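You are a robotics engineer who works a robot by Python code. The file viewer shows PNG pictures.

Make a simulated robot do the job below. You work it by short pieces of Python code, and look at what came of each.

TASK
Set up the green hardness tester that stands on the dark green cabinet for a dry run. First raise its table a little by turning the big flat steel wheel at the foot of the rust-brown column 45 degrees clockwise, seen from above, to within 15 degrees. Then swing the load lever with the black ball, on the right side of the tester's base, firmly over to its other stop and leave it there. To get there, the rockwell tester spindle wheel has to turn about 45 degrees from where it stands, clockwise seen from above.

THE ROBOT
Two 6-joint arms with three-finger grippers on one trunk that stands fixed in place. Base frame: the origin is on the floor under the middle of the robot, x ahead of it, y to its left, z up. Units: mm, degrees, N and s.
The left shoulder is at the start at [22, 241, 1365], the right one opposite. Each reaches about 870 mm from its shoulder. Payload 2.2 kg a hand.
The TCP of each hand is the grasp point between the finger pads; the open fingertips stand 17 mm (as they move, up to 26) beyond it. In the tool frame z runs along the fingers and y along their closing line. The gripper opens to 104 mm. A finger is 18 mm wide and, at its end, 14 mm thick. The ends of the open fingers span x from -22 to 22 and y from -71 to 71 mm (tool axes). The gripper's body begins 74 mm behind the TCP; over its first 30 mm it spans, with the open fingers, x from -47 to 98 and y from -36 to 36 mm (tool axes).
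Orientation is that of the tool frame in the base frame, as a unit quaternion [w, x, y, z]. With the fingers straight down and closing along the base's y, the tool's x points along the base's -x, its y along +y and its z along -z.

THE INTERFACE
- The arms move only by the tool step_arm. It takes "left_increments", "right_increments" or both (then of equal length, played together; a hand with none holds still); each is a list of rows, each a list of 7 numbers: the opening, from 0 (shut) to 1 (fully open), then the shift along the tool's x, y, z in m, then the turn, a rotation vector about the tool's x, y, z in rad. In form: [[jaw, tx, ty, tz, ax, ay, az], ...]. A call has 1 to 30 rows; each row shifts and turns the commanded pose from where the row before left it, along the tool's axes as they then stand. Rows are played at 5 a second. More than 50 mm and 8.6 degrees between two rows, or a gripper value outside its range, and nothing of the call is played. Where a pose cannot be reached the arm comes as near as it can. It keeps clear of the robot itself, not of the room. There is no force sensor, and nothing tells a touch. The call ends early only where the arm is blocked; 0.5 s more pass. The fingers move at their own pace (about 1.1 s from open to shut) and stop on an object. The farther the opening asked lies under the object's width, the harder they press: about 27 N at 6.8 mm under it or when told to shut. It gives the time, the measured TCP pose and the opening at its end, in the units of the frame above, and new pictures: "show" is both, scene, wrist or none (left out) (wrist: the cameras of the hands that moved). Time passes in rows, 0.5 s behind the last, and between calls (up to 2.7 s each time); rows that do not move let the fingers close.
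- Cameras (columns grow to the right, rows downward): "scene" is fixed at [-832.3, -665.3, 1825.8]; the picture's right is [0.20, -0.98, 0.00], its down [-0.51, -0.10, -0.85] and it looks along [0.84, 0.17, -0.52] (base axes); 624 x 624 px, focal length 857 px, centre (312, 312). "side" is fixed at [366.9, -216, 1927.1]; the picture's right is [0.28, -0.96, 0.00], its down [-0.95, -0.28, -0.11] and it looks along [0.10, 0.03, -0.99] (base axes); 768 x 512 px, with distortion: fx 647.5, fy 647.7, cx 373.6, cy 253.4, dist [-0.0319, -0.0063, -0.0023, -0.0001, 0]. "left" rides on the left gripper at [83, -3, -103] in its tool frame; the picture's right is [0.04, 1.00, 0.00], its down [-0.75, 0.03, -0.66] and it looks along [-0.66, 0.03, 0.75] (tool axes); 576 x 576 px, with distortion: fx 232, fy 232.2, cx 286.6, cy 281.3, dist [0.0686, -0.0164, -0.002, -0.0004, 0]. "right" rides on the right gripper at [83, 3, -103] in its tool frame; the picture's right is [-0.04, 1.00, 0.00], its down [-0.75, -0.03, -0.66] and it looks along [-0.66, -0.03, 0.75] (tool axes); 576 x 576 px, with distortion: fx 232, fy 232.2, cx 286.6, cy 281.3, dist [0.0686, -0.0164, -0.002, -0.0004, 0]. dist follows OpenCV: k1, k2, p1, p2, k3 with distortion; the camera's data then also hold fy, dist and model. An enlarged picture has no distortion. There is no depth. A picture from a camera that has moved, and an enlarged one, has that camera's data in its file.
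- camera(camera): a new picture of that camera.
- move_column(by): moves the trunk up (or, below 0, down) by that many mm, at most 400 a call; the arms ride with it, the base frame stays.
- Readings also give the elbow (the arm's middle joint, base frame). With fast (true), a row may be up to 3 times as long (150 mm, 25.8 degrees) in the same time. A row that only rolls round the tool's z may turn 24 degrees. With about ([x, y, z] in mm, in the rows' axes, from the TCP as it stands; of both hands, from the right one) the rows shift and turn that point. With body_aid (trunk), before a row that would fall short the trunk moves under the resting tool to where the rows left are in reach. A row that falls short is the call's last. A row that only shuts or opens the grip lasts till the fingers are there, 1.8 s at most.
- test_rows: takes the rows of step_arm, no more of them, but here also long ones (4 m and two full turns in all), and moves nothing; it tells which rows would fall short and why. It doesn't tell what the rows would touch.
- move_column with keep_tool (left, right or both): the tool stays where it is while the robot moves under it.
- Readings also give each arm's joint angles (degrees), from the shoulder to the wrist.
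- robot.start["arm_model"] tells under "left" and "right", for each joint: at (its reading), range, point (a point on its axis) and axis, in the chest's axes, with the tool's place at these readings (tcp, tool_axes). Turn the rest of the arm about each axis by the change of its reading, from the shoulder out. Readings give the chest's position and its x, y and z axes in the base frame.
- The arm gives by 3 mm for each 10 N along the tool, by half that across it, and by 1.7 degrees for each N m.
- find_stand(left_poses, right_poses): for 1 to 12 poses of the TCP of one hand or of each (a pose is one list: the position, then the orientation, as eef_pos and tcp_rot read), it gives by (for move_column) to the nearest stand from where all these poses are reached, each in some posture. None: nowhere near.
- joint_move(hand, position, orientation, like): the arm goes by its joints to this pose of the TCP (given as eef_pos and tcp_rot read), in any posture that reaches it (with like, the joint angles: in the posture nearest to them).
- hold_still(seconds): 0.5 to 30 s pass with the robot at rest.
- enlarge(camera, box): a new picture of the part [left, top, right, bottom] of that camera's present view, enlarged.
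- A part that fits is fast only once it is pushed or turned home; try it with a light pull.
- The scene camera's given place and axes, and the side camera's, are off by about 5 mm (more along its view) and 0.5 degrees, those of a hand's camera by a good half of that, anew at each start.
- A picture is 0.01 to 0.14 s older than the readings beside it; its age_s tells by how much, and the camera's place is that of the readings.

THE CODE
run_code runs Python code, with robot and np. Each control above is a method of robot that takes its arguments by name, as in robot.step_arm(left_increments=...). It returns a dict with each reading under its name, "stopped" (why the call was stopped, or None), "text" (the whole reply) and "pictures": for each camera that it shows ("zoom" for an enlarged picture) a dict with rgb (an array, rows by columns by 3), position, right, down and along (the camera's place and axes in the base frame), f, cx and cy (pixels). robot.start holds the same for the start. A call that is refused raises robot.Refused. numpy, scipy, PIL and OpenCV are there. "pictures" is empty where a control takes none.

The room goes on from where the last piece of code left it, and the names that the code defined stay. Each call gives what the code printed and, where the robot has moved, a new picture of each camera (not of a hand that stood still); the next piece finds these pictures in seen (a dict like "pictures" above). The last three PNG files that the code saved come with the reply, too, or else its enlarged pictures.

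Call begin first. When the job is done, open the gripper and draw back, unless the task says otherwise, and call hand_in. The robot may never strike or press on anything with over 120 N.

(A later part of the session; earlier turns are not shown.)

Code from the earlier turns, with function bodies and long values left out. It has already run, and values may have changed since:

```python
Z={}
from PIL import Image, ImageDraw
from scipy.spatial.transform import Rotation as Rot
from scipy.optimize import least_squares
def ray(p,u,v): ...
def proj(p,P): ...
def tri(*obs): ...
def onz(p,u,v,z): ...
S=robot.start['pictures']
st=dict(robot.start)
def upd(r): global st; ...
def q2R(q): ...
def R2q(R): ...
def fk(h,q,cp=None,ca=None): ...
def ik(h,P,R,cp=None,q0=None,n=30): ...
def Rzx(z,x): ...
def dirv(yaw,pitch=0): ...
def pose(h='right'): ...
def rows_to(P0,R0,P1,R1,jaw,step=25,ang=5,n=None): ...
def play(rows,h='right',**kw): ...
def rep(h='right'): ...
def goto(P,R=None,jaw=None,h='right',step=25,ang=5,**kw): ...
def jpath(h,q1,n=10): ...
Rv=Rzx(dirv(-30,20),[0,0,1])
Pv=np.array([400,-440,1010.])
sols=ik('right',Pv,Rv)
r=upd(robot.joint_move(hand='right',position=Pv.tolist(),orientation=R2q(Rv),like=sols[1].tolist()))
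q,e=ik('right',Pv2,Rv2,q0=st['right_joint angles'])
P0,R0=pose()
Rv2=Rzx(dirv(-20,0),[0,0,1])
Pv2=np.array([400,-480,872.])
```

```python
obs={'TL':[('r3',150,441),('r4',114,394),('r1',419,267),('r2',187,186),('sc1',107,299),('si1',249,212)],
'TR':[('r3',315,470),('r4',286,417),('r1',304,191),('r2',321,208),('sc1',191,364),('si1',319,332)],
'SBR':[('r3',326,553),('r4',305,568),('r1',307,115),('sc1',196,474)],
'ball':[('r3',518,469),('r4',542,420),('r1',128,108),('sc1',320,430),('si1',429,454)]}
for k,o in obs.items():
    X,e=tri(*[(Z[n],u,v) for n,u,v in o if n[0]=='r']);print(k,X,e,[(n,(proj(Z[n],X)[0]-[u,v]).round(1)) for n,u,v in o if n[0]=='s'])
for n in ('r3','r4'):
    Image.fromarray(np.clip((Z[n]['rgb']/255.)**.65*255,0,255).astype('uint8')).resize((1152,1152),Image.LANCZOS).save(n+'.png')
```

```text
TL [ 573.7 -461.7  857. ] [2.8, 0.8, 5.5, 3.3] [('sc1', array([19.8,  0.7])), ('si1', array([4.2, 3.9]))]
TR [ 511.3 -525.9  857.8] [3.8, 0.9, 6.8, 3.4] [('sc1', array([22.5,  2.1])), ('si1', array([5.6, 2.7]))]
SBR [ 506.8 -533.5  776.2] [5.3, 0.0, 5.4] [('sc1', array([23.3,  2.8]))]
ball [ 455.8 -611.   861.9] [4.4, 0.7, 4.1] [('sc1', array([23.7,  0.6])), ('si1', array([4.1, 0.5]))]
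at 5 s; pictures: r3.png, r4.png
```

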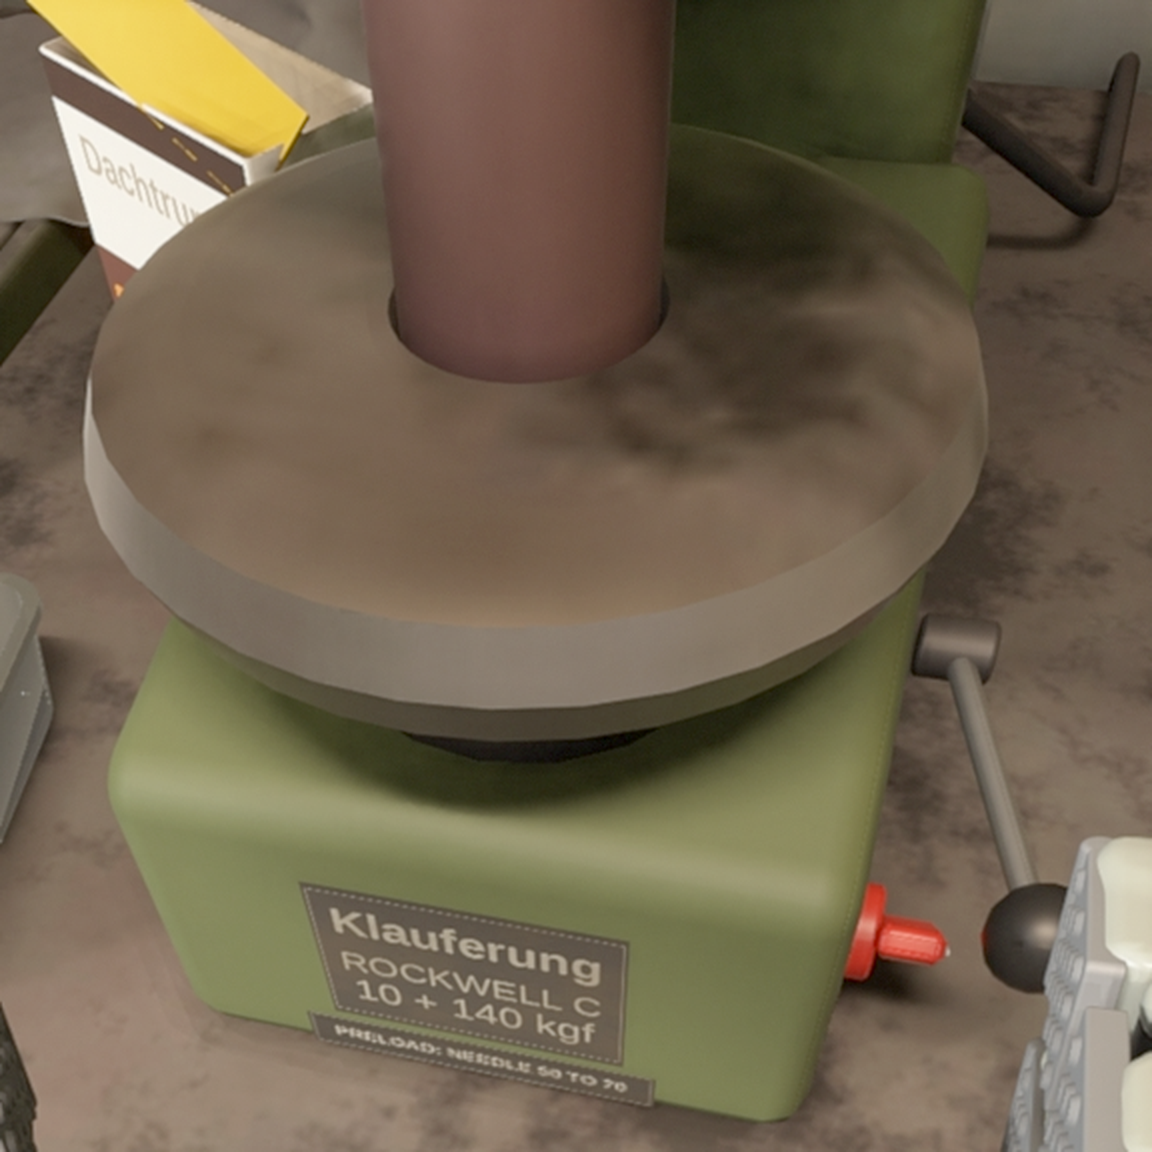

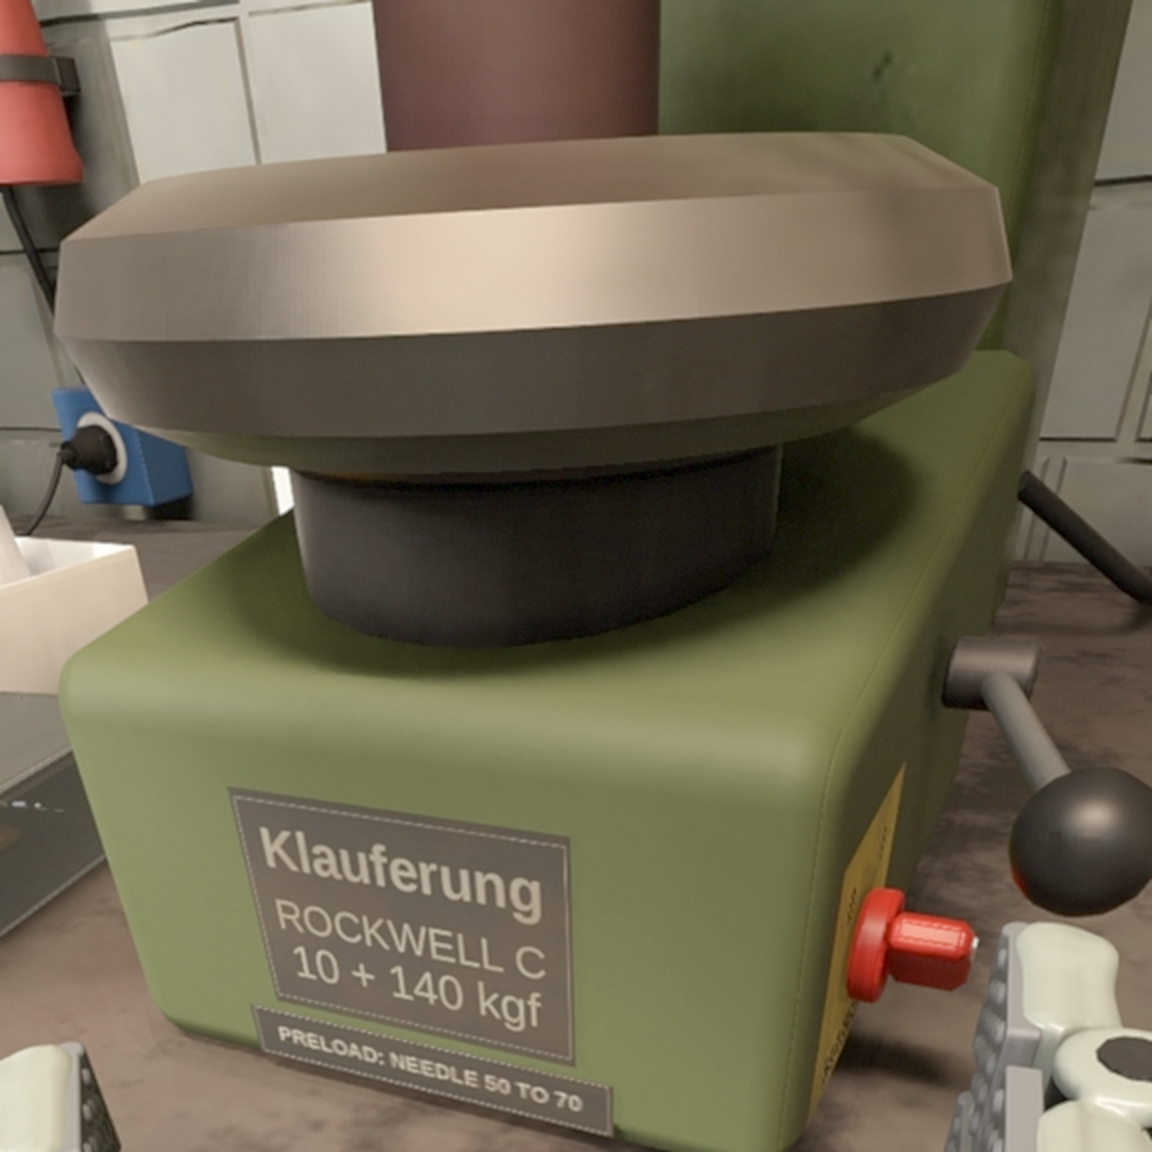

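```python
circ={'A':{'r3':np.array([(92,400),(110,480),(190,567),(300,607),(500,628),(700,608),(850,535),(940,455)])/2,'r4':np.array([(62,241),(270,224),(500,209),(750,196),(995,187)])/2,'sc6':[(37,310),(60,360),(130,410),(320,450),(500,418),(575,350)],'si1':[(293,200),(305,255),(350,316)]},
'B':{'r3':np.array([(84,450),(100,520),(165,603),(290,675),(500,708),(760,668),(900,585),(975,485)])/2,'r4':np.array([(55,335),(170,340),(340,338),(600,324),(880,299),(1012,280)])/2,'sc6':[(19,345),(50,410),(150,468),(320,495),(500,462),(597,380)],'si1':[(277,190),(290,255),(335,325),(440,366)]},
'C':{'r3':np.array([(300,700),(450,738),(560,740),(800,672)])/2,'r4':np.array([(110,415),(350,437),(600,427),(870,395),(965,365)])/2,'sc6':[(150,490),(320,519),(470,495)]},
'D':{'r3':np.array([(389,310),(420,355),(520,382),(620,362),(669,305)])/2,'sc6':[(225,285),(250,315),(315,332),(380,315),(398,288)]},
'E':{'r4':np.array([(330,617),(490,647),(700,603),(770,555)])/2,'r3':np.array([(420,742),(540,762),(640,738)])/2,'sc6':[(145,495),(200,538),(280,554),(400,525)]}}
Z['scene0']=S['scene'];Z['side0']=S['side'];Z['right0']=S['right'];Z['right4']=seen['right'];Z['side4']=seen['side']
obs['cab']=[('scene0',386,486),('right0',198,113),('side4',562,408),('right4',484,426)]
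obs['cabL']=[('scene0',234,341),('side0',409,137),('right4',27,255)]
obs['hub']=[('sc3',399,213),('r3',497,325)]
def grp(n): return 0 if n[0]=='r' else (1 if n[:2]=='sc' else 2)
def corr(p,c):
    B=np.stack([p['right'],p['down'],p['along']],1);q=dict(p)
    q['position']=p['position']+B@c[:3];B2=B@Rot.from_rotvec(np.radians(c[3:])).as_matrix()
    q['right'],q['down'],q['along']=B2.T;return q
names=list(obs);cn=list(circ)
X0=np.concatenate([tri(*[(Z[n],u,v) for n,u,v in obs[k]])[0] for k in names])
x0=np.r_[np.zeros(18),X0,605,-560,95,955,100,940,95,925,33,965,55,880]
th=np.radians(np.arange(0,360,1.));ring=np.c_[np.cos(th),np.sin(th),0*th]
def pd(uv,pl):
    a=pl;b=np.roll(pl,-1,0);ab=b-a;t=np.clip(((uv-a)*ab).sum(1)/(ab*ab).sum(1),0,1);return np.linalg.norm(a+ab*t[:,None]-uv,axis=1).min()
def res(x):
    cs=x[:18].reshape(3,6);r=list((cs/np.array([[2,2,2,.3,.3,.3],[4,4,8,.5,.5,.5],[4,4,8,.5,.5,.5]])).ravel())
    cam={n:corr(Z[n],cs[grp(n)]) for n in Z}
    for i,k in enumerate(names):
        for n,u,v in obs[k]: r+=list((proj(cam[n],x[18+3*i:21+3*i])[0]-[u,v])/1.5)
    w=x[18+3*len(names):]
    for i,k in enumerate(cn):
        for n,pts in circ[k].items():
            pl=proj(cam[n],ring*w[2+2*i]+[w[0],w[1],w[3+2*i]])
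            r+=[pd(np.array(uv,float),pl)/2 for uv in pts]
    return np.array(r)
s=least_squares(res,x0,loss='soft_l1',max_nfev=60);x=s.x
CS=x[:18].reshape(3,6);print(CS.round(2).tolist());PT={k:x[18+3*i:21+3*i] for i,k in enumerate(names)};print(PT)
W=x[18+3*len(names):];print(W[:2],dict(zip(cn,W[2:].reshape(-1,2))));print(np.sqrt(np.mean(s.fun**2)),np.abs(s.fun).max())
def cc(p,g): return corr(p,CS[g])
```

```text
[[-0.57, -1.03, -3.44, 0.46, 0.17, 0.35], [2.92, 0.31, 1.2, 0.08, 0.32, 0.08], [1.1, -0.16, 6.48, -0.21, 0.22, 0.26]]
{'TL': array([ 569.6, -462. ,  863.6]), 'TR': array([ 507.1, -524.8,  864.4]), 'SBR': array([ 500.4, -531.4,  785.5]), 'ball': array([ 450.9, -608.7,  868. ]), 'cab': array([ 312.8, -580.8,  773.6]), 'cabL': array([ 705. , -192.2,  776.6]), 'hub': array([ 534.6, -665.9,  867.8])}
[ 596.8 -553.2] {'A': array([ 97.1, 963.6]), 'B': array([102.9, 949.6]), 'C': array([ 96.4, 935.6]), 'D': array([ 30.5, 970.2]), 'E': array([ 60.4, 895.6])}
1.0793914042328197 8.047056998154844
at 5 s; pictures: none, as the robot has not moved
```

```python
C=np.array([596.8,-553.2,949.6])
def fingerview(name):
    p=robot.enlarge(camera='side',box=[470,305,600,415])['pictures']['zoom'];p=cc(p,2)
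    P,R=pose();im=Image.fromarray(np.clip((p['rgb']/255.)**.7*255,0,255).astype('uint8'));d=ImageDraw.Draw(im)
    for zz in range(-80,41,20):
        a=proj(p,[P+R@[0,-80,zz],P+R@[0,80,zz]]);d.line(a.ravel().tolist(),fill=(255,0,0) if zz==0 else (0,255,255));d.text(a[0].tolist(),str(zz))
    for yy in range(-80,81,20):
        a=proj(p,[P+R@[0,yy,-80],P+R@[0,yy,40]]);d.line(a.ravel().tolist(),fill=(255,0,0) if yy==0 else (0,255,255));d.text(a[1].tolist(),str(yy))
    im.save(name)
play([[0.42,0,0,0,0,0,0]]*2);rep();fingerview('f42.png')
play([[0.58,0,0,0,0,0,0]]*2);rep();fingerview('f58.png')
def Rw(yaw,sgn):
    z=dirv(yaw);y=np.array([0,0,sgn]);return np.stack([np.cross(y,z),y,z],1)
for dz in (0,-60):
  cp=np.array(st['chest position'])+[0,0,dz]
  for sgn in (1,-1):
    q=np.array(st['right_joint angles']);q[6]-=90*sgn
    for yaw,rr in ((-22,170),(-22,95),(-45,95),(-67,95),(-67,170)):
        q,e=ik('right',C-dirv(yaw)*rr,Rw(yaw,sgn),cp,q0=q);print(dz,sgn,yaw,rr,q,round(e,1),fk('right',q,cp)[2][3])
```

```text
right P [ 398.9 -478.1  874.7] z [ 93.8 -34.8  -0. ] y [-34.8 -93.8  -0.3] gap 43.4 q [-19.9, 22.5, 0.0, 79.9, -125.5, -33.3, -25.6] elbow [-59.7, -373.6, 1056.8] chest [3.5, -0.2, 1363.5]
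right P [ 398.1 -477.1  873.5] z [ 93.8 -34.7  -0.1] y [-34.7 -93.8  -0.4] gap 60.2 q [-19.9, 22.4, 0.0, 79.9, -125.6, -33.3, -25.6] elbow [-60.3, -371.6, 1056.6] chest [3.4, -0.2, 1363.5]
0 1 -22 170 [ -19.6   28.3    0.    93.2  -96.4  -28.9 -142.2] 0.0 [ -52.4 -404.1 1069.4]
0 1 -22 95 [  -6.6   27.7    0.    80.9 -100.9  -23.1 -138.2] 0.0 [  15.2 -401.  1058.4]
0 1 -45 95 [   3.8   12.3    0.    77.   -87.7  -43.  -166.2] 0.0 [  72.5 -314.6 1030.6]
0 1 -67 95 [  22.     3.1    0.    54.4  -93.5  -66.  -164.6] 0.0 [ 176.9 -259.5 1055.9]
0 1 -67 170 [  15.9   -4.4    0.    63.2  -98.7  -69.5 -167.9] 0.0 [ 143.1 -214.7 1041.7]
0 -1 -22 170 [-19.6  28.3   0.   93.2 -96.4 -28.9  37.9] 0.0 [ -52.4 -404.2 1069.4]
0 -1 -22 95 [  -6.6   27.7    0.    80.9 -100.9  -23.1   41.8] 0.0 [  15.2 -401.  1058.4]
0 -1 -45 95 [  3.8  12.4   0.   77.  -87.7 -43.   13.8] 0.0 [  72.5 -314.6 1030.6]
0 -1 -67 95 [ 22.    3.1   0.   54.4 -93.5 -65.9  15.4] 0.0 [ 176.9 -259.5 1055.8]
0 -1 -67 170 [ 15.9  -4.4   0.   63.2 -98.7 -69.5  12.1] 0.0 [ 143.  -214.7 1041.7]
-60 1 -22 170 [ -23.4   35.8    0.   105.3  -75.   -32.8 -158.9] 0.0 [ -62.1 -441.7 1036.6]
-60 1 -22 95 [  -9.9   33.7    0.    93.3  -73.4  -25.  -161.6] 0.0 [   1.  -431.6 1017.2]
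-60 1 -45 95 [   2.3   14.3    0.    86.1  -82.6  -43.9 -172. ] 14.3 [  63.8 -326.   972.1]
-60 1 -67 95 [  20.3    3.3    0.    65.5  -91.5  -66.4 -172. ] 12.2 [ 167.6 -261.2  991.5]
-60 1 -67 170 [  15.    -4.9    0.    71.9  -99.7  -69.4 -172. ] 17.3 [ 137.9 -211.6  980.1]
-60 -1 -22 170 [-23.4  35.8   0.  105.3 -75.  -32.8  21.1] 0.0 [ -62.1 -441.8 1036.6]
-60 -1 -22 95 [ -9.9  33.7   0.   93.3 -73.4 -25.   18.5] 0.0 [   1.  -431.6 1017.2]
-60 -1 -45 95 [  2.1  14.7   0.   89.7 -74.2 -44.9  -1.7] 0.0 [  62.2 -328.   972.4]
-60 -1 -67 95 [ 19.1   3.5   0.   69.8 -87.4 -65.8   1.7] 0.0 [ 160.9 -262.2  988.5]
-60 -1 -67 170 [ 13.7  -5.1   0.   77.2 -94.8 -68.1  -0.4] 0.0 [ 130.5 -210.5  977.7]
at 7 s; pictures: scene, right, side, f42.png, f58.png
```

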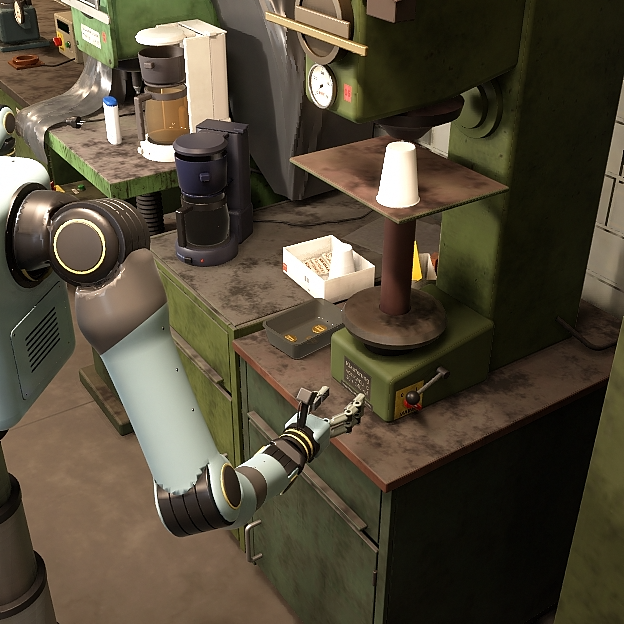

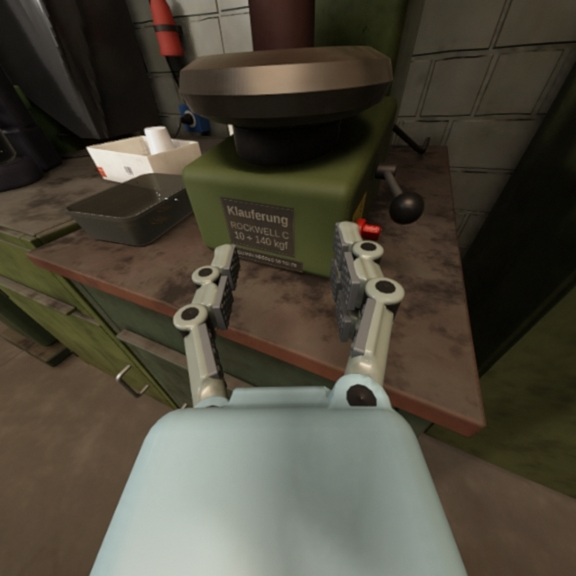

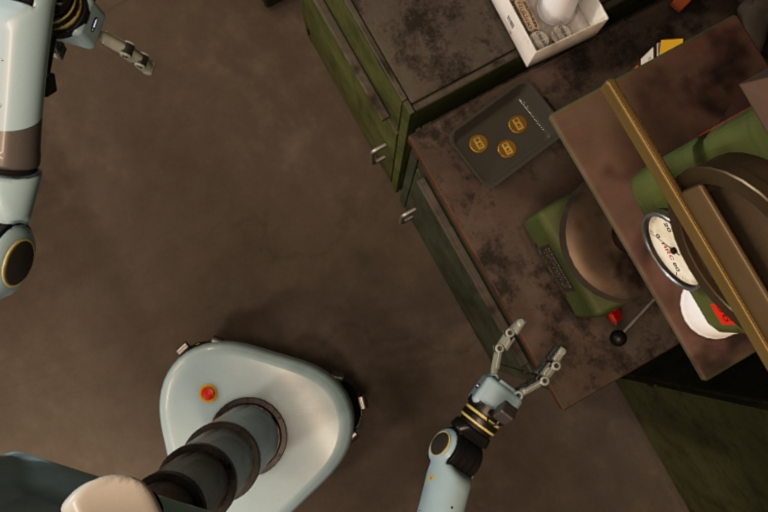

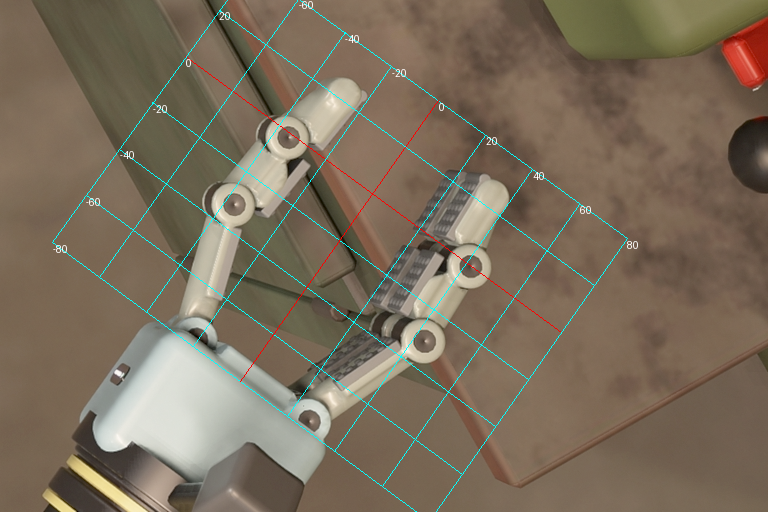

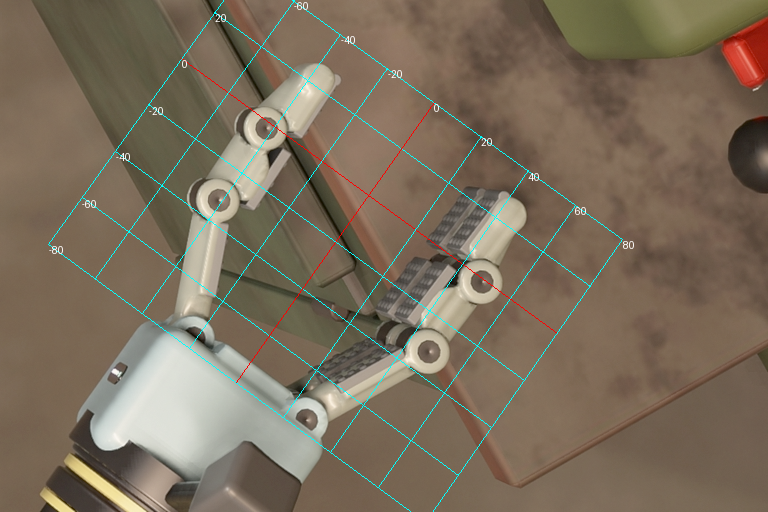

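```python
P,R=pose()
goto([400,-474,950],jaw=0.56)
goto(C-dirv(-22)*190,Rw(-22,-1),ang=7)
goto(C-dirv(-22)*145,Rw(-22,-1),step=15)
p=robot.enlarge(camera='right',box=[170,60,420,330])['pictures']['zoom'];Z['r5']=p
def overlay(p,g,name,extra=None):
    p=cc(p,g);im=Image.fromarray(np.clip((p['rgb']/255.)**.7*255,0,255).astype('uint8'));d=ImageDraw.Draw(im)
    for rr,zz in W[2:].reshape(-1,2):
        a=proj(p,ring[::3]*rr+[W[0],W[1],zz])
        for u,v in a: d.ellipse([u-1,v-1,u+1,v+1],fill=(0,255,255))
    im.save(name)
overlay(p,0,'o.png')
```

```text
right P [ 402.3 -476.5  950.2] z [ 93.7 -35.1  -0.4] y [-35.1 -93.7  -0.5] gap 58.4 q [-26.6, 29.5, 0.0, 98.3, -98.2, -31.2, -49.4] elbow [-88.3, -407.7, 1083.7] chest [3.2, -0.3, 1363.5]
right P [ 421.3 -482.1  949.6] z [ 92.7 -37.4  -0. ] y [  -0.2   -0.5 -100. ] gap 58.4 q [-22.7, 28.2, 0.0, 95.6, -97.1, -30.5, 38.1] elbow [-68.7, -403.2, 1075.9] chest [3.5, -0.1, 1363.5]
right P [ 460.9 -497.2  949.4] z [ 92.8 -37.2  -0.4] y [  -0.2    0.5 -100. ] gap 58.4 q [-15.5, 28.2, 0.0, 89.7, -97.0, -26.8, 38.6] elbow [-32.7, -401.7, 1064.0] chest [3.6, -0.2, 1363.5]
at 13 s; pictures: scene, right, side, o.png
```

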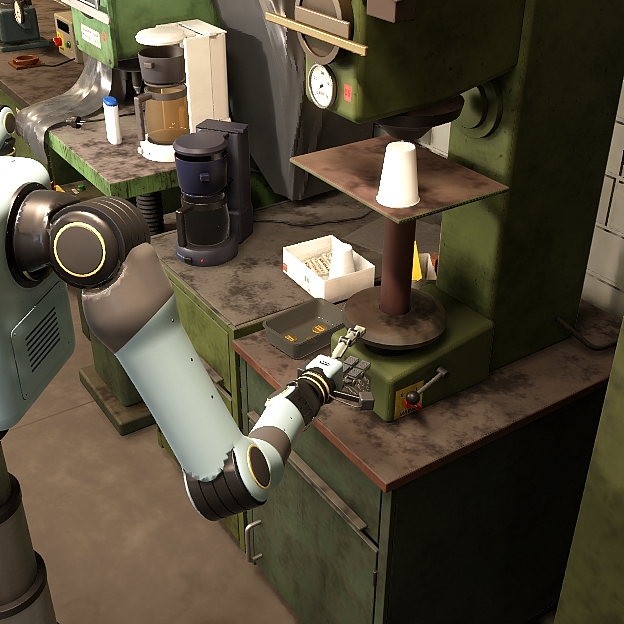

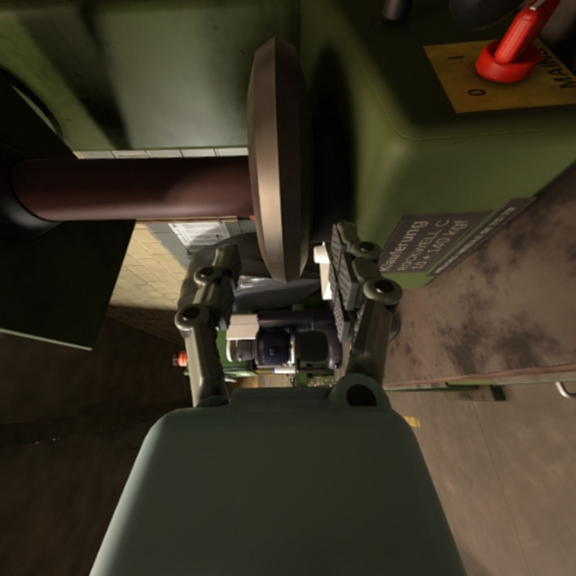

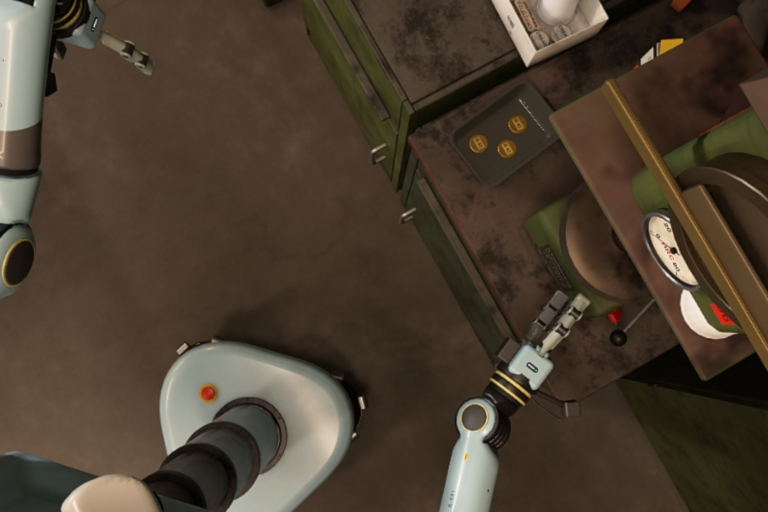

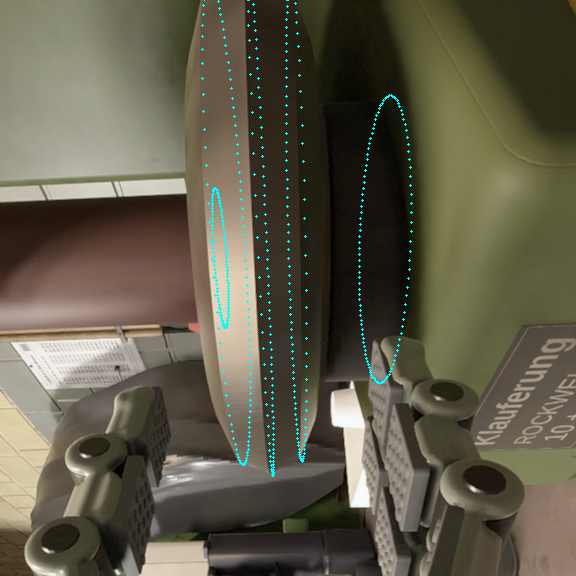

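```python
Z['scref']=robot.enlarge(camera='scene',box=[338,255,452,369])['pictures']['zoom']
goto(C-dirv(-22)*110+[0,0,0.3],Rw(-22,-1),step=8)
goto(C-dirv(-22)*93+[0,0,0.3],Rw(-22,-1),step=5)
P,R=pose();print(R.T@(C-P))
p=robot.enlarge(camera='right',box=[190,150,410,370])['pictures']['zoom'];overlay(p,0,'o.png')
p=robot.enlarge(camera='side',box=[520,220,680,350])['pictures']['zoom'];overlay(p,2,'o2.png')
```

```text
right P [ 494.3 -514.7  949.1] z [ 92.9 -37.1   0.3] y [   0.1   -0.4 -100. ] gap 58.4 q [-9.3, 28.1, 0.0, 83.2, -100.7, -24.3, 41.9] elbow [1.2, -402.2, 1061.6] chest [3.5, -0.2, 1363.5]
right P [ 511.6 -518.6  951.7] z [ 92.5 -38.1  -0.3] y [  -0.1    0.4 -100. ] gap 58.4 q [-6.2, 27.7, 0.0, 80.8, -99.8, -23.0, 40.8] elbow [18.1, -402.9, 1058.0] chest [3.4, -0.3, 1363.5]
[-0.4  1.8 92. ]
at 15 s; pictures: scene, right, side, o.png, o2.png
```

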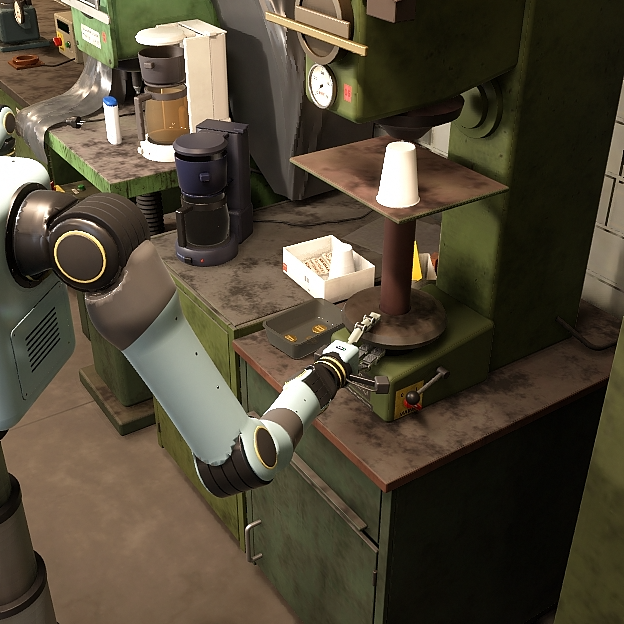

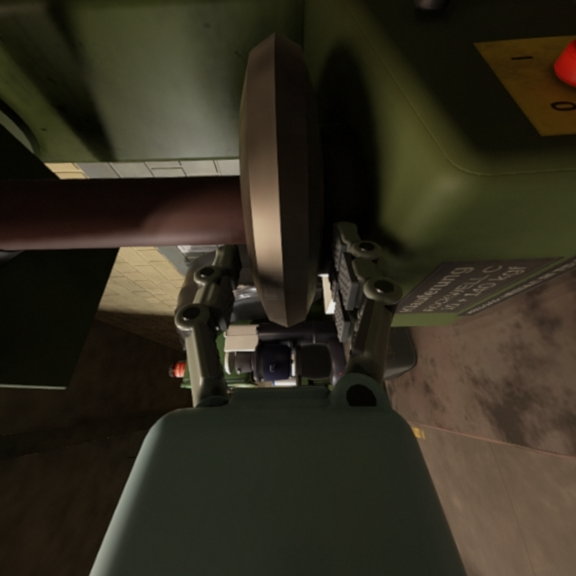

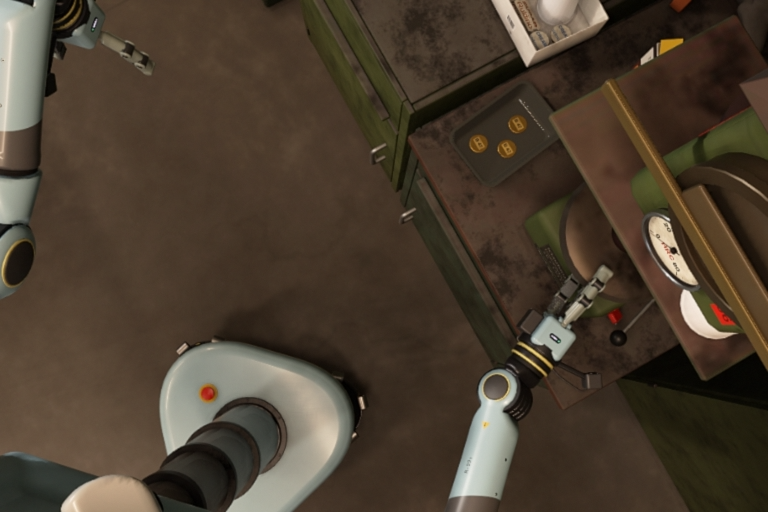

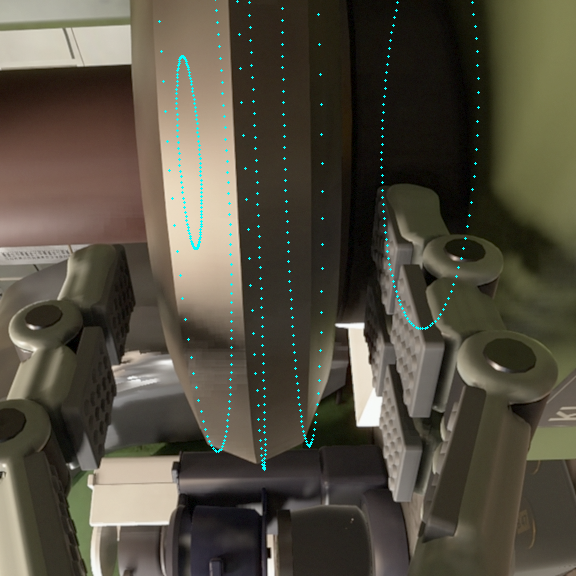

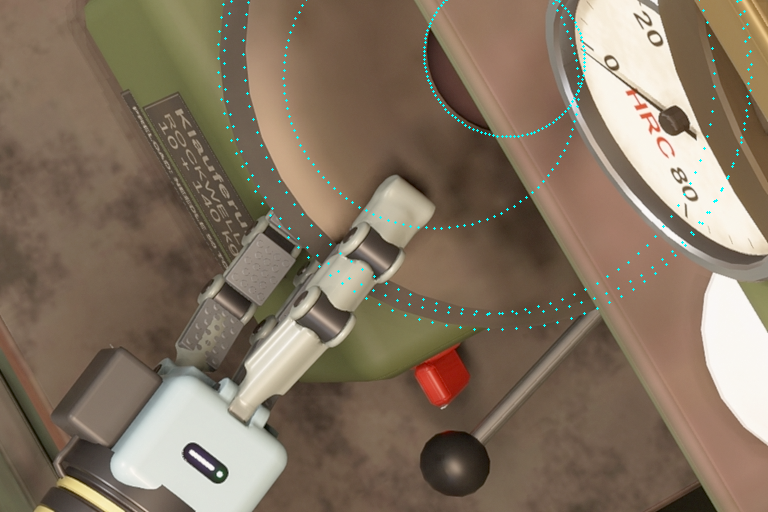

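```python
goto(C-dirv(-22)*92.5+[0,0,0.2],Rw(-22,-1),n=None) if False else goto(C-dirv(-22)*92.5+[0,0,0.2],Rw(-22,-1))
play([[0.45,0,0,0,0,0,0],[0.3,0,0,0,0,0,0],[0.0,0,0,0,0,0,0]]);rep()
def yaw_now():
    P,R=pose();return np.degrees(np.arctan2(R[1,2],R[0,2])),np.degrees(np.arctan2(*(C-P)[[1,0]])),np.linalg.norm((C-P)[:2]),P[2]
print(yaw_now());Y0=yaw_now()
Pg,Rg=pose()
Z['gr0']=robot.enlarge(camera='side',box=[520,190,680,350])['pictures']['zoom']
def turn_to(a0,a1,stepdeg=2.0):
    P,R=pose();rows=[]
    n=int(np.ceil(abs(a1-a0)/stepdeg))
    for a in np.linspace(a0,a1,n+1)[1:]:
        Q=Rot.from_euler('z',-a,degrees=True).as_matrix();P1=C+Q@(Pg-C);R1=Q@Rg
        rows+=rows_to(P,R,P1,R1,0.0,n=1);P,R=P1,R1
    play(rows);rep();print(yaw_now())
turn_to(0,15)
Z['gr1']=robot.enlarge(camera='side',box=[520,190,680,350])['pictures']['zoom']
Z['sc15']=robot.enlarge(camera='scene',box=[338,255,452,369])['pictures']['zoom']
```

```text
right P [ 511.  -518.5  949.8] z [ 92.9 -37.1   0.3] y [   0.1   -0.4 -100. ] gap 58.4 q [-6.2, 27.6, 0.0, 80.1, -102.8, -23.0, 43.4] elbow [16.3, -398.3, 1057.0] chest [3.4, -0.4, 1363.5]
right P [ 512.1 -517.1  952.2] z [ 92.8 -37.2   0.9] y [   0.8   -0.5 -100. ] gap 39.9 q [-6.1, 27.7, 0.0, 80.2, -102.8, -23.1, 43.6] elbow [18.6, -402.9, 1058.4] chest [2.0, 0.7, 1363.6]
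(np.float64(-21.83343885157227), np.float64(-23.084195213117415), np.float64(92.07225423546438), np.float64(952.2))
right P [ 522.2 -499.7  951.1] z [ 79.6 -60.5   1.3] y [   0.8   -1.  -100. ] gap 39.9 q [-0.1, 17.4, 0.0, 79.4, -88.8, -35.8, 19.5] elbow [47.1, -345.5, 1037.1] chest [0.5, 0.0, 1364.2]
(np.float64(-37.267407233451806), np.float64(-35.646508444007154), np.float64(91.80092592125634), np.float64(951.1))
at 19 s; pictures: scene, right, side, 037_zoom.png, 039_zoom.png, 040_zoom.png
```

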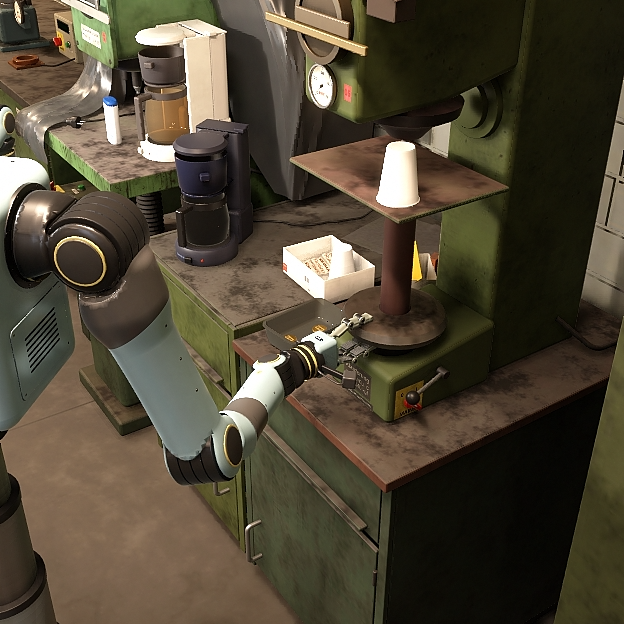

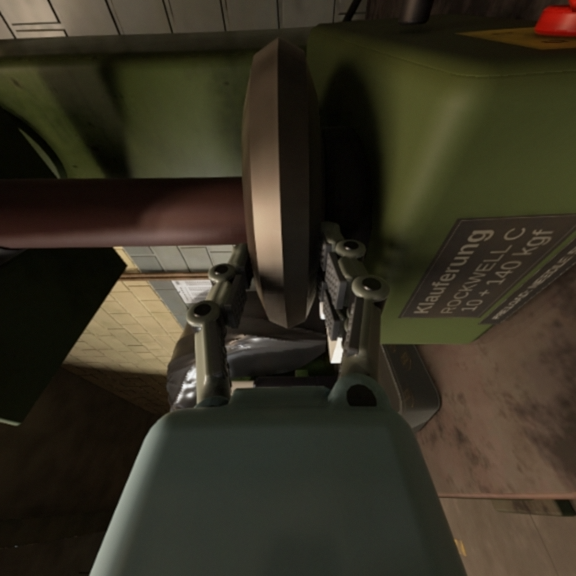

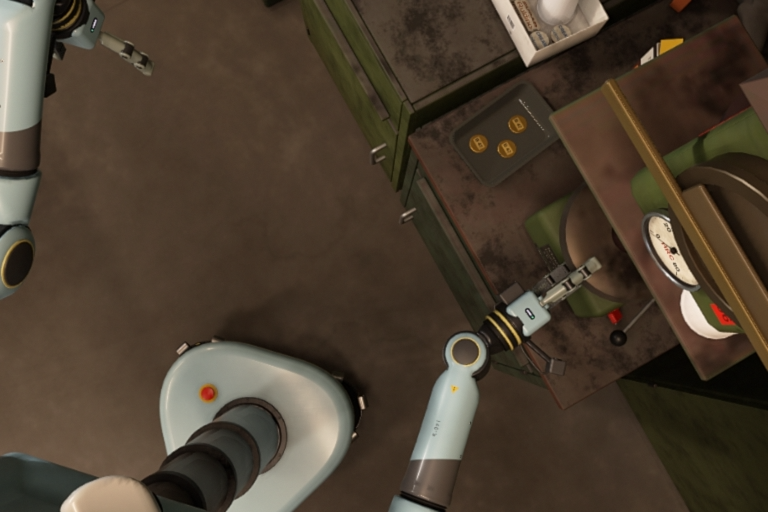

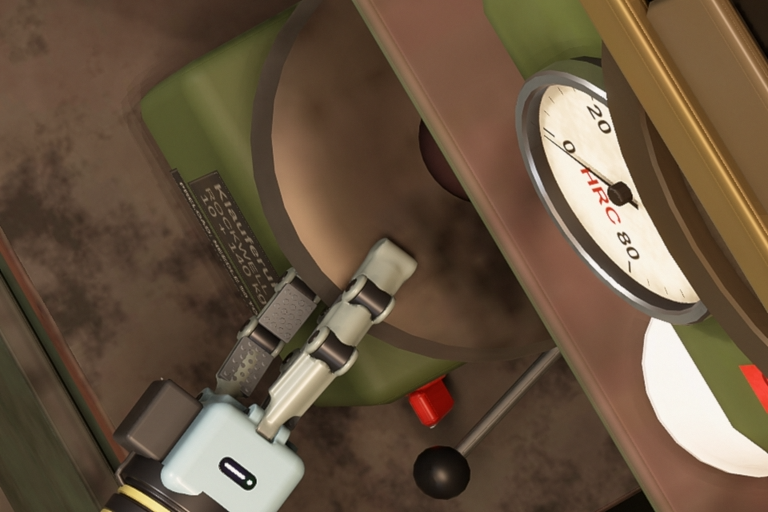

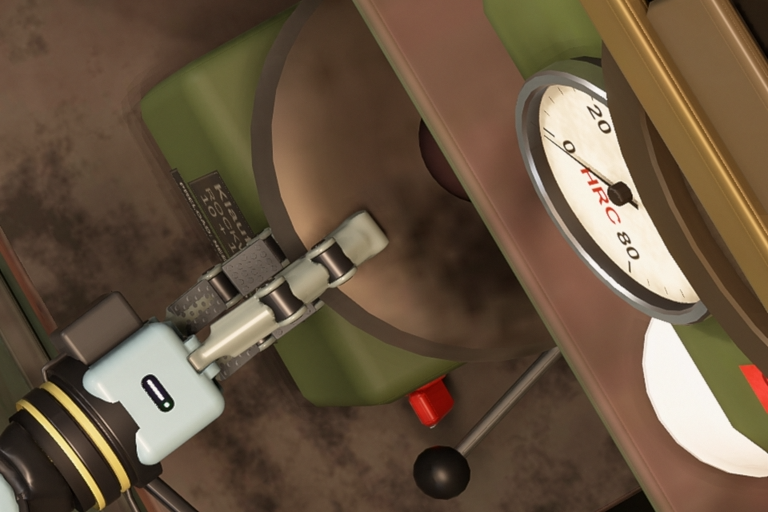

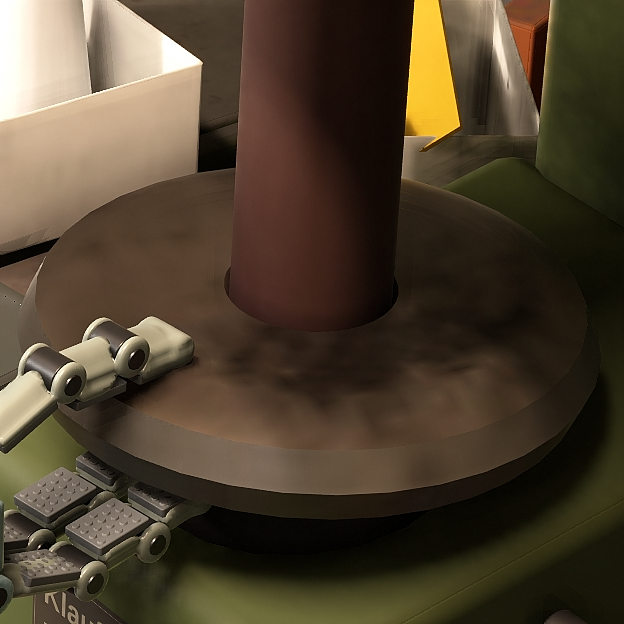

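```python
from scipy.ndimage import map_coordinates, gaussian_filter
def polar(p,g):
    p=cc(p,g);rs=np.arange(38,80,1.);an=np.arange(0,360,.5)
    A,Rr=np.meshgrid(np.radians(an),rs);X=np.c_[C[0]+(Rr*np.cos(A)).ravel(),C[1]+(Rr*np.sin(A)).ravel(),np.full(A.size,970.5)]
    uv=proj(p,X);g=np.log(p['rgb'].astype(float).mean(2)+5)
    return map_coordinates(g,[uv[:,1],uv[:,0]],order=1,mode='nearest').reshape(A.shape)
def wheel_angle(p,ref,g=1,lo=195,hi=275):
    a=polar(ref,g);b=polar(p,g);hp=lambda m:gaussian_filter(m,(1,2))-gaussian_filter(m,(6,14))
    a=hp(a);b=hp(b);out=[]
    for s in range(-20,160):
        bb=b[:,2*lo:2*hi];aa=np.roll(a,-s,1)[:,2*lo:2*hi];out.append((np.corrcoef(aa.ravel(),bb.ravel())[0,1],s/2))
    return max(out)
print(wheel_angle(Z['sc15'],Z['sc6']))
turn_to(15,47)
Z['sc45']=robot.enlarge(camera='scene',box=[338,255,452,369])['pictures']['zoom']
print(wheel_angle(Z['sc45'],Z['sc6'],lo=170,hi=250))
Z['gr2']=robot.enlarge(camera='side',box=[520,190,680,350])['pictures']['zoom']
```

```text
(np.float64(0.8898817427022613), 13.0)
right P [ 564.4 -466.4  951.2] z [ 36.5 -93.1   1.1] y [   0.1   -1.1 -100. ] gap 39.9 q [24.7, 2.7, 0.0, 50.3, -94.5, -67.8, 16.9] elbow [190.8, -257.1, 1065.1] chest [4.0, -1.1, 1364.3]
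(np.float64(-68.57051745840045), np.float64(-69.53081036751786), np.float64(92.64987857520381), np.float64(951.2))
(np.float64(0.8037080001650385), 45.5)
at 23 s; pictures: scene, right, side, 043_zoom.png, 044_zoom.png
```

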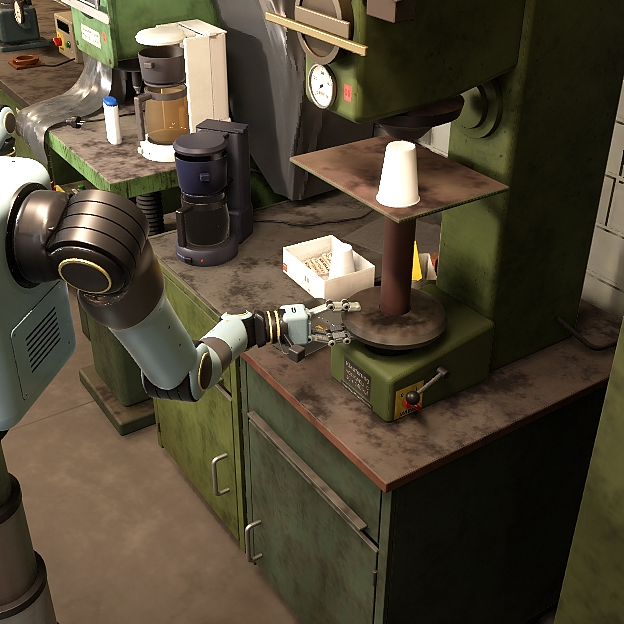

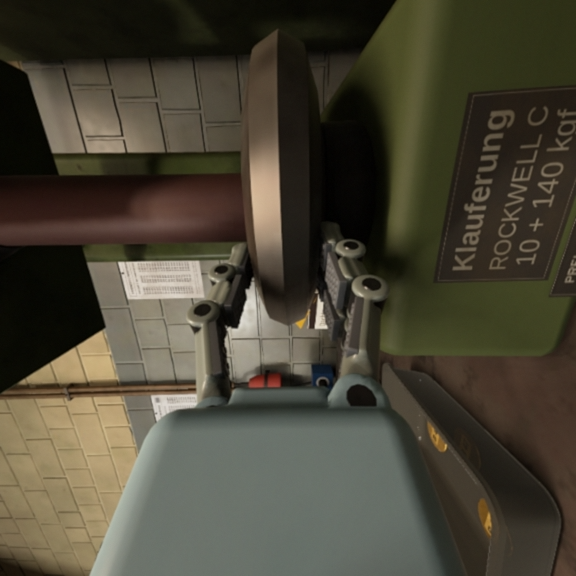

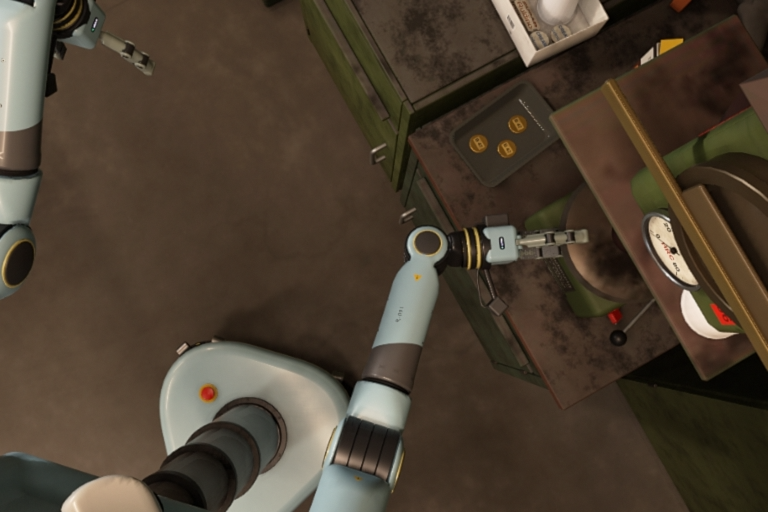

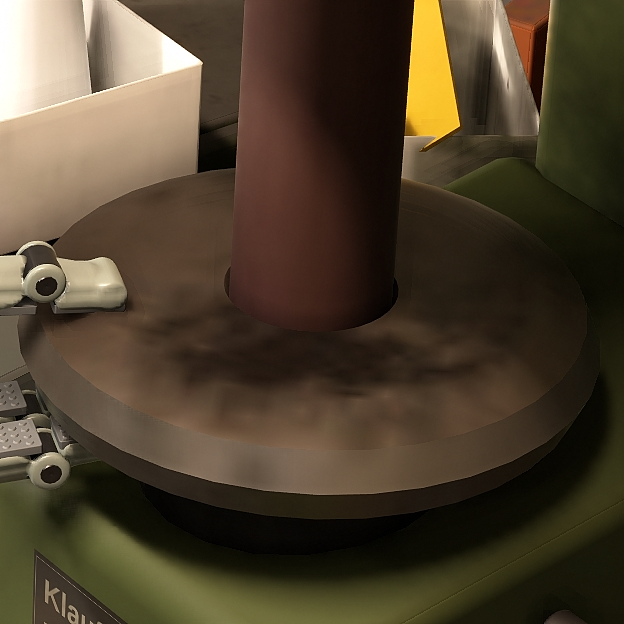

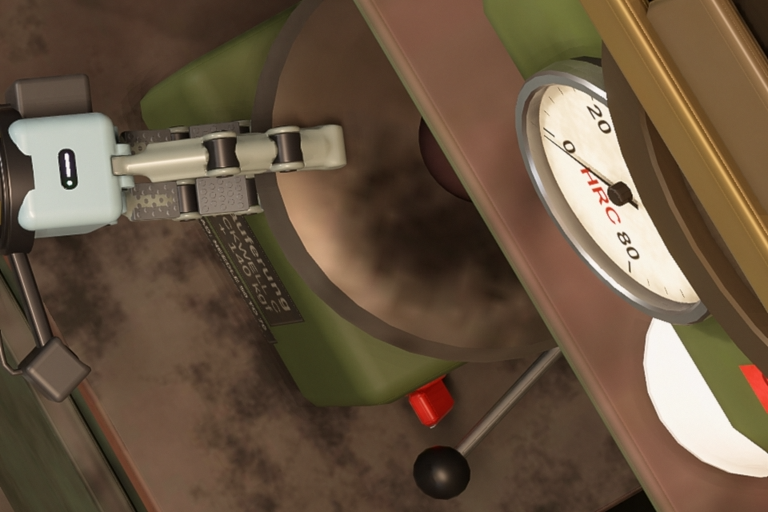

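```python
play([[0.45,0,0,0,0,0,0],[0.56,0,0,0,0,0,0],[0.56,0,0,0,0,0,0]]);rep()
P,R=pose()
goto(P-R[:,2]*50,step=10)
goto(P-R[:,2]*85,step=20)
Z['sc46']=robot.enlarge(camera='scene',box=[338,255,452,369])['pictures']['zoom']
print('wheel',wheel_angle(Z['sc46'],Z['sc6'],lo=170,hi=250))
eR=PT['TR']-PT['TL'];eR[2]=0;eR/=np.linalg.norm(eR);e2=PT['cab']-PT['cabL'];e2[2]=0;e2/=np.linalg.norm(e2);print(eR*100,e2*100)
eR=(eR+e2)/np.linalg.norm(eR+e2);eU=np.array([0,0,1.]);eB=np.cross(eU,eR)
T=np.stack([eR,eB,eU],1);O=np.array([C[0],C[1],0])
def tt(P): return (np.array(P)-O)@T
def ft(p): return O+T@np.array(p,float)
def tric(*o): 
    X,e=tri(*[(cc(Z[n],grp(n) if n[0]!='g' else 2),u,v) for n,u,v in o]);return tt(X),e
print('ball',tric(('r3',518,469),('r4',542,420),('r1',128,108),('sc3',197,347),('gr2',442,472)))
print('hub end',tric(('r3',497,325),('sc3',399,213)))
print('rod root',tric(('r3',481,331),('r4',496,339),('sc3',363,207)))
print('switch mark',tric(('r3',473,475),('r4',488,471),('gr2',433,427),('sc3',214,396)))
print('yellow TR',tric(('r4',452,382),('sc3',262,241)))
Z['si7']=robot.enlarge(camera='side',box=[580,275,700,360])['pictures']['zoom']
```

```text
right P [ 566.6 -463.5  949.4] z [ 36.8 -93.    0.3] y [  -0.3   -0.5 -100. ] gap 58.0 q [24.7, 2.4, 0.0, 50.4, -94.5, -67.6, 16.5] elbow [191.1, -255.0, 1064.3] chest [2.9, 0.1, 1363.9]
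right P [ 547.3 -416.4  950.7] z [ 36.8 -93.    0.3] y [  -0.3   -0.5 -100. ] gap 58.0 q [20.4, -2.3, 0.0, 56.9, -97.3, -70.1, 13.8] elbow [169.3, -226.2, 1050.4] chest [2.7, 0.3, 1363.9]
right P [ 537.5 -384.8  947.7] z [ 37.1 -92.9   0.1] y [  -0.4   -0.2 -100. ] gap 58.0 q [18.7, -5.7, 0.0, 58.5, -100.2, -71.9, 13.6] elbow [157.7, -208.4, 1050.4] chest [2.8, -0.0, 1363.9]
wheel (np.float64(0.8025113207117445), 46.0)
[-70.6 -70.8   0. ] [-71.  -70.4   0. ]
ball (array([142.6, -63. , 867.4]), [1.3, 0.6, 0.6, 0.1, 1.1])
hub end (array([123.5,  36.3, 867.9]), [0.6, 0.6])
rod root (array([114.8,  28.4, 869.1]), [0.5, 0.9, 1.2])
switch mark (array([127.6, -42. , 831.3]), [1.4, 1.5, 1.1, 1.3])
yellow TR (array([ 99.4,   0.5, 856. ]), [0.1, 0.1])
at 26 s; pictures: scene, right, side, 049_zoom.png, 050_zoom.png
```

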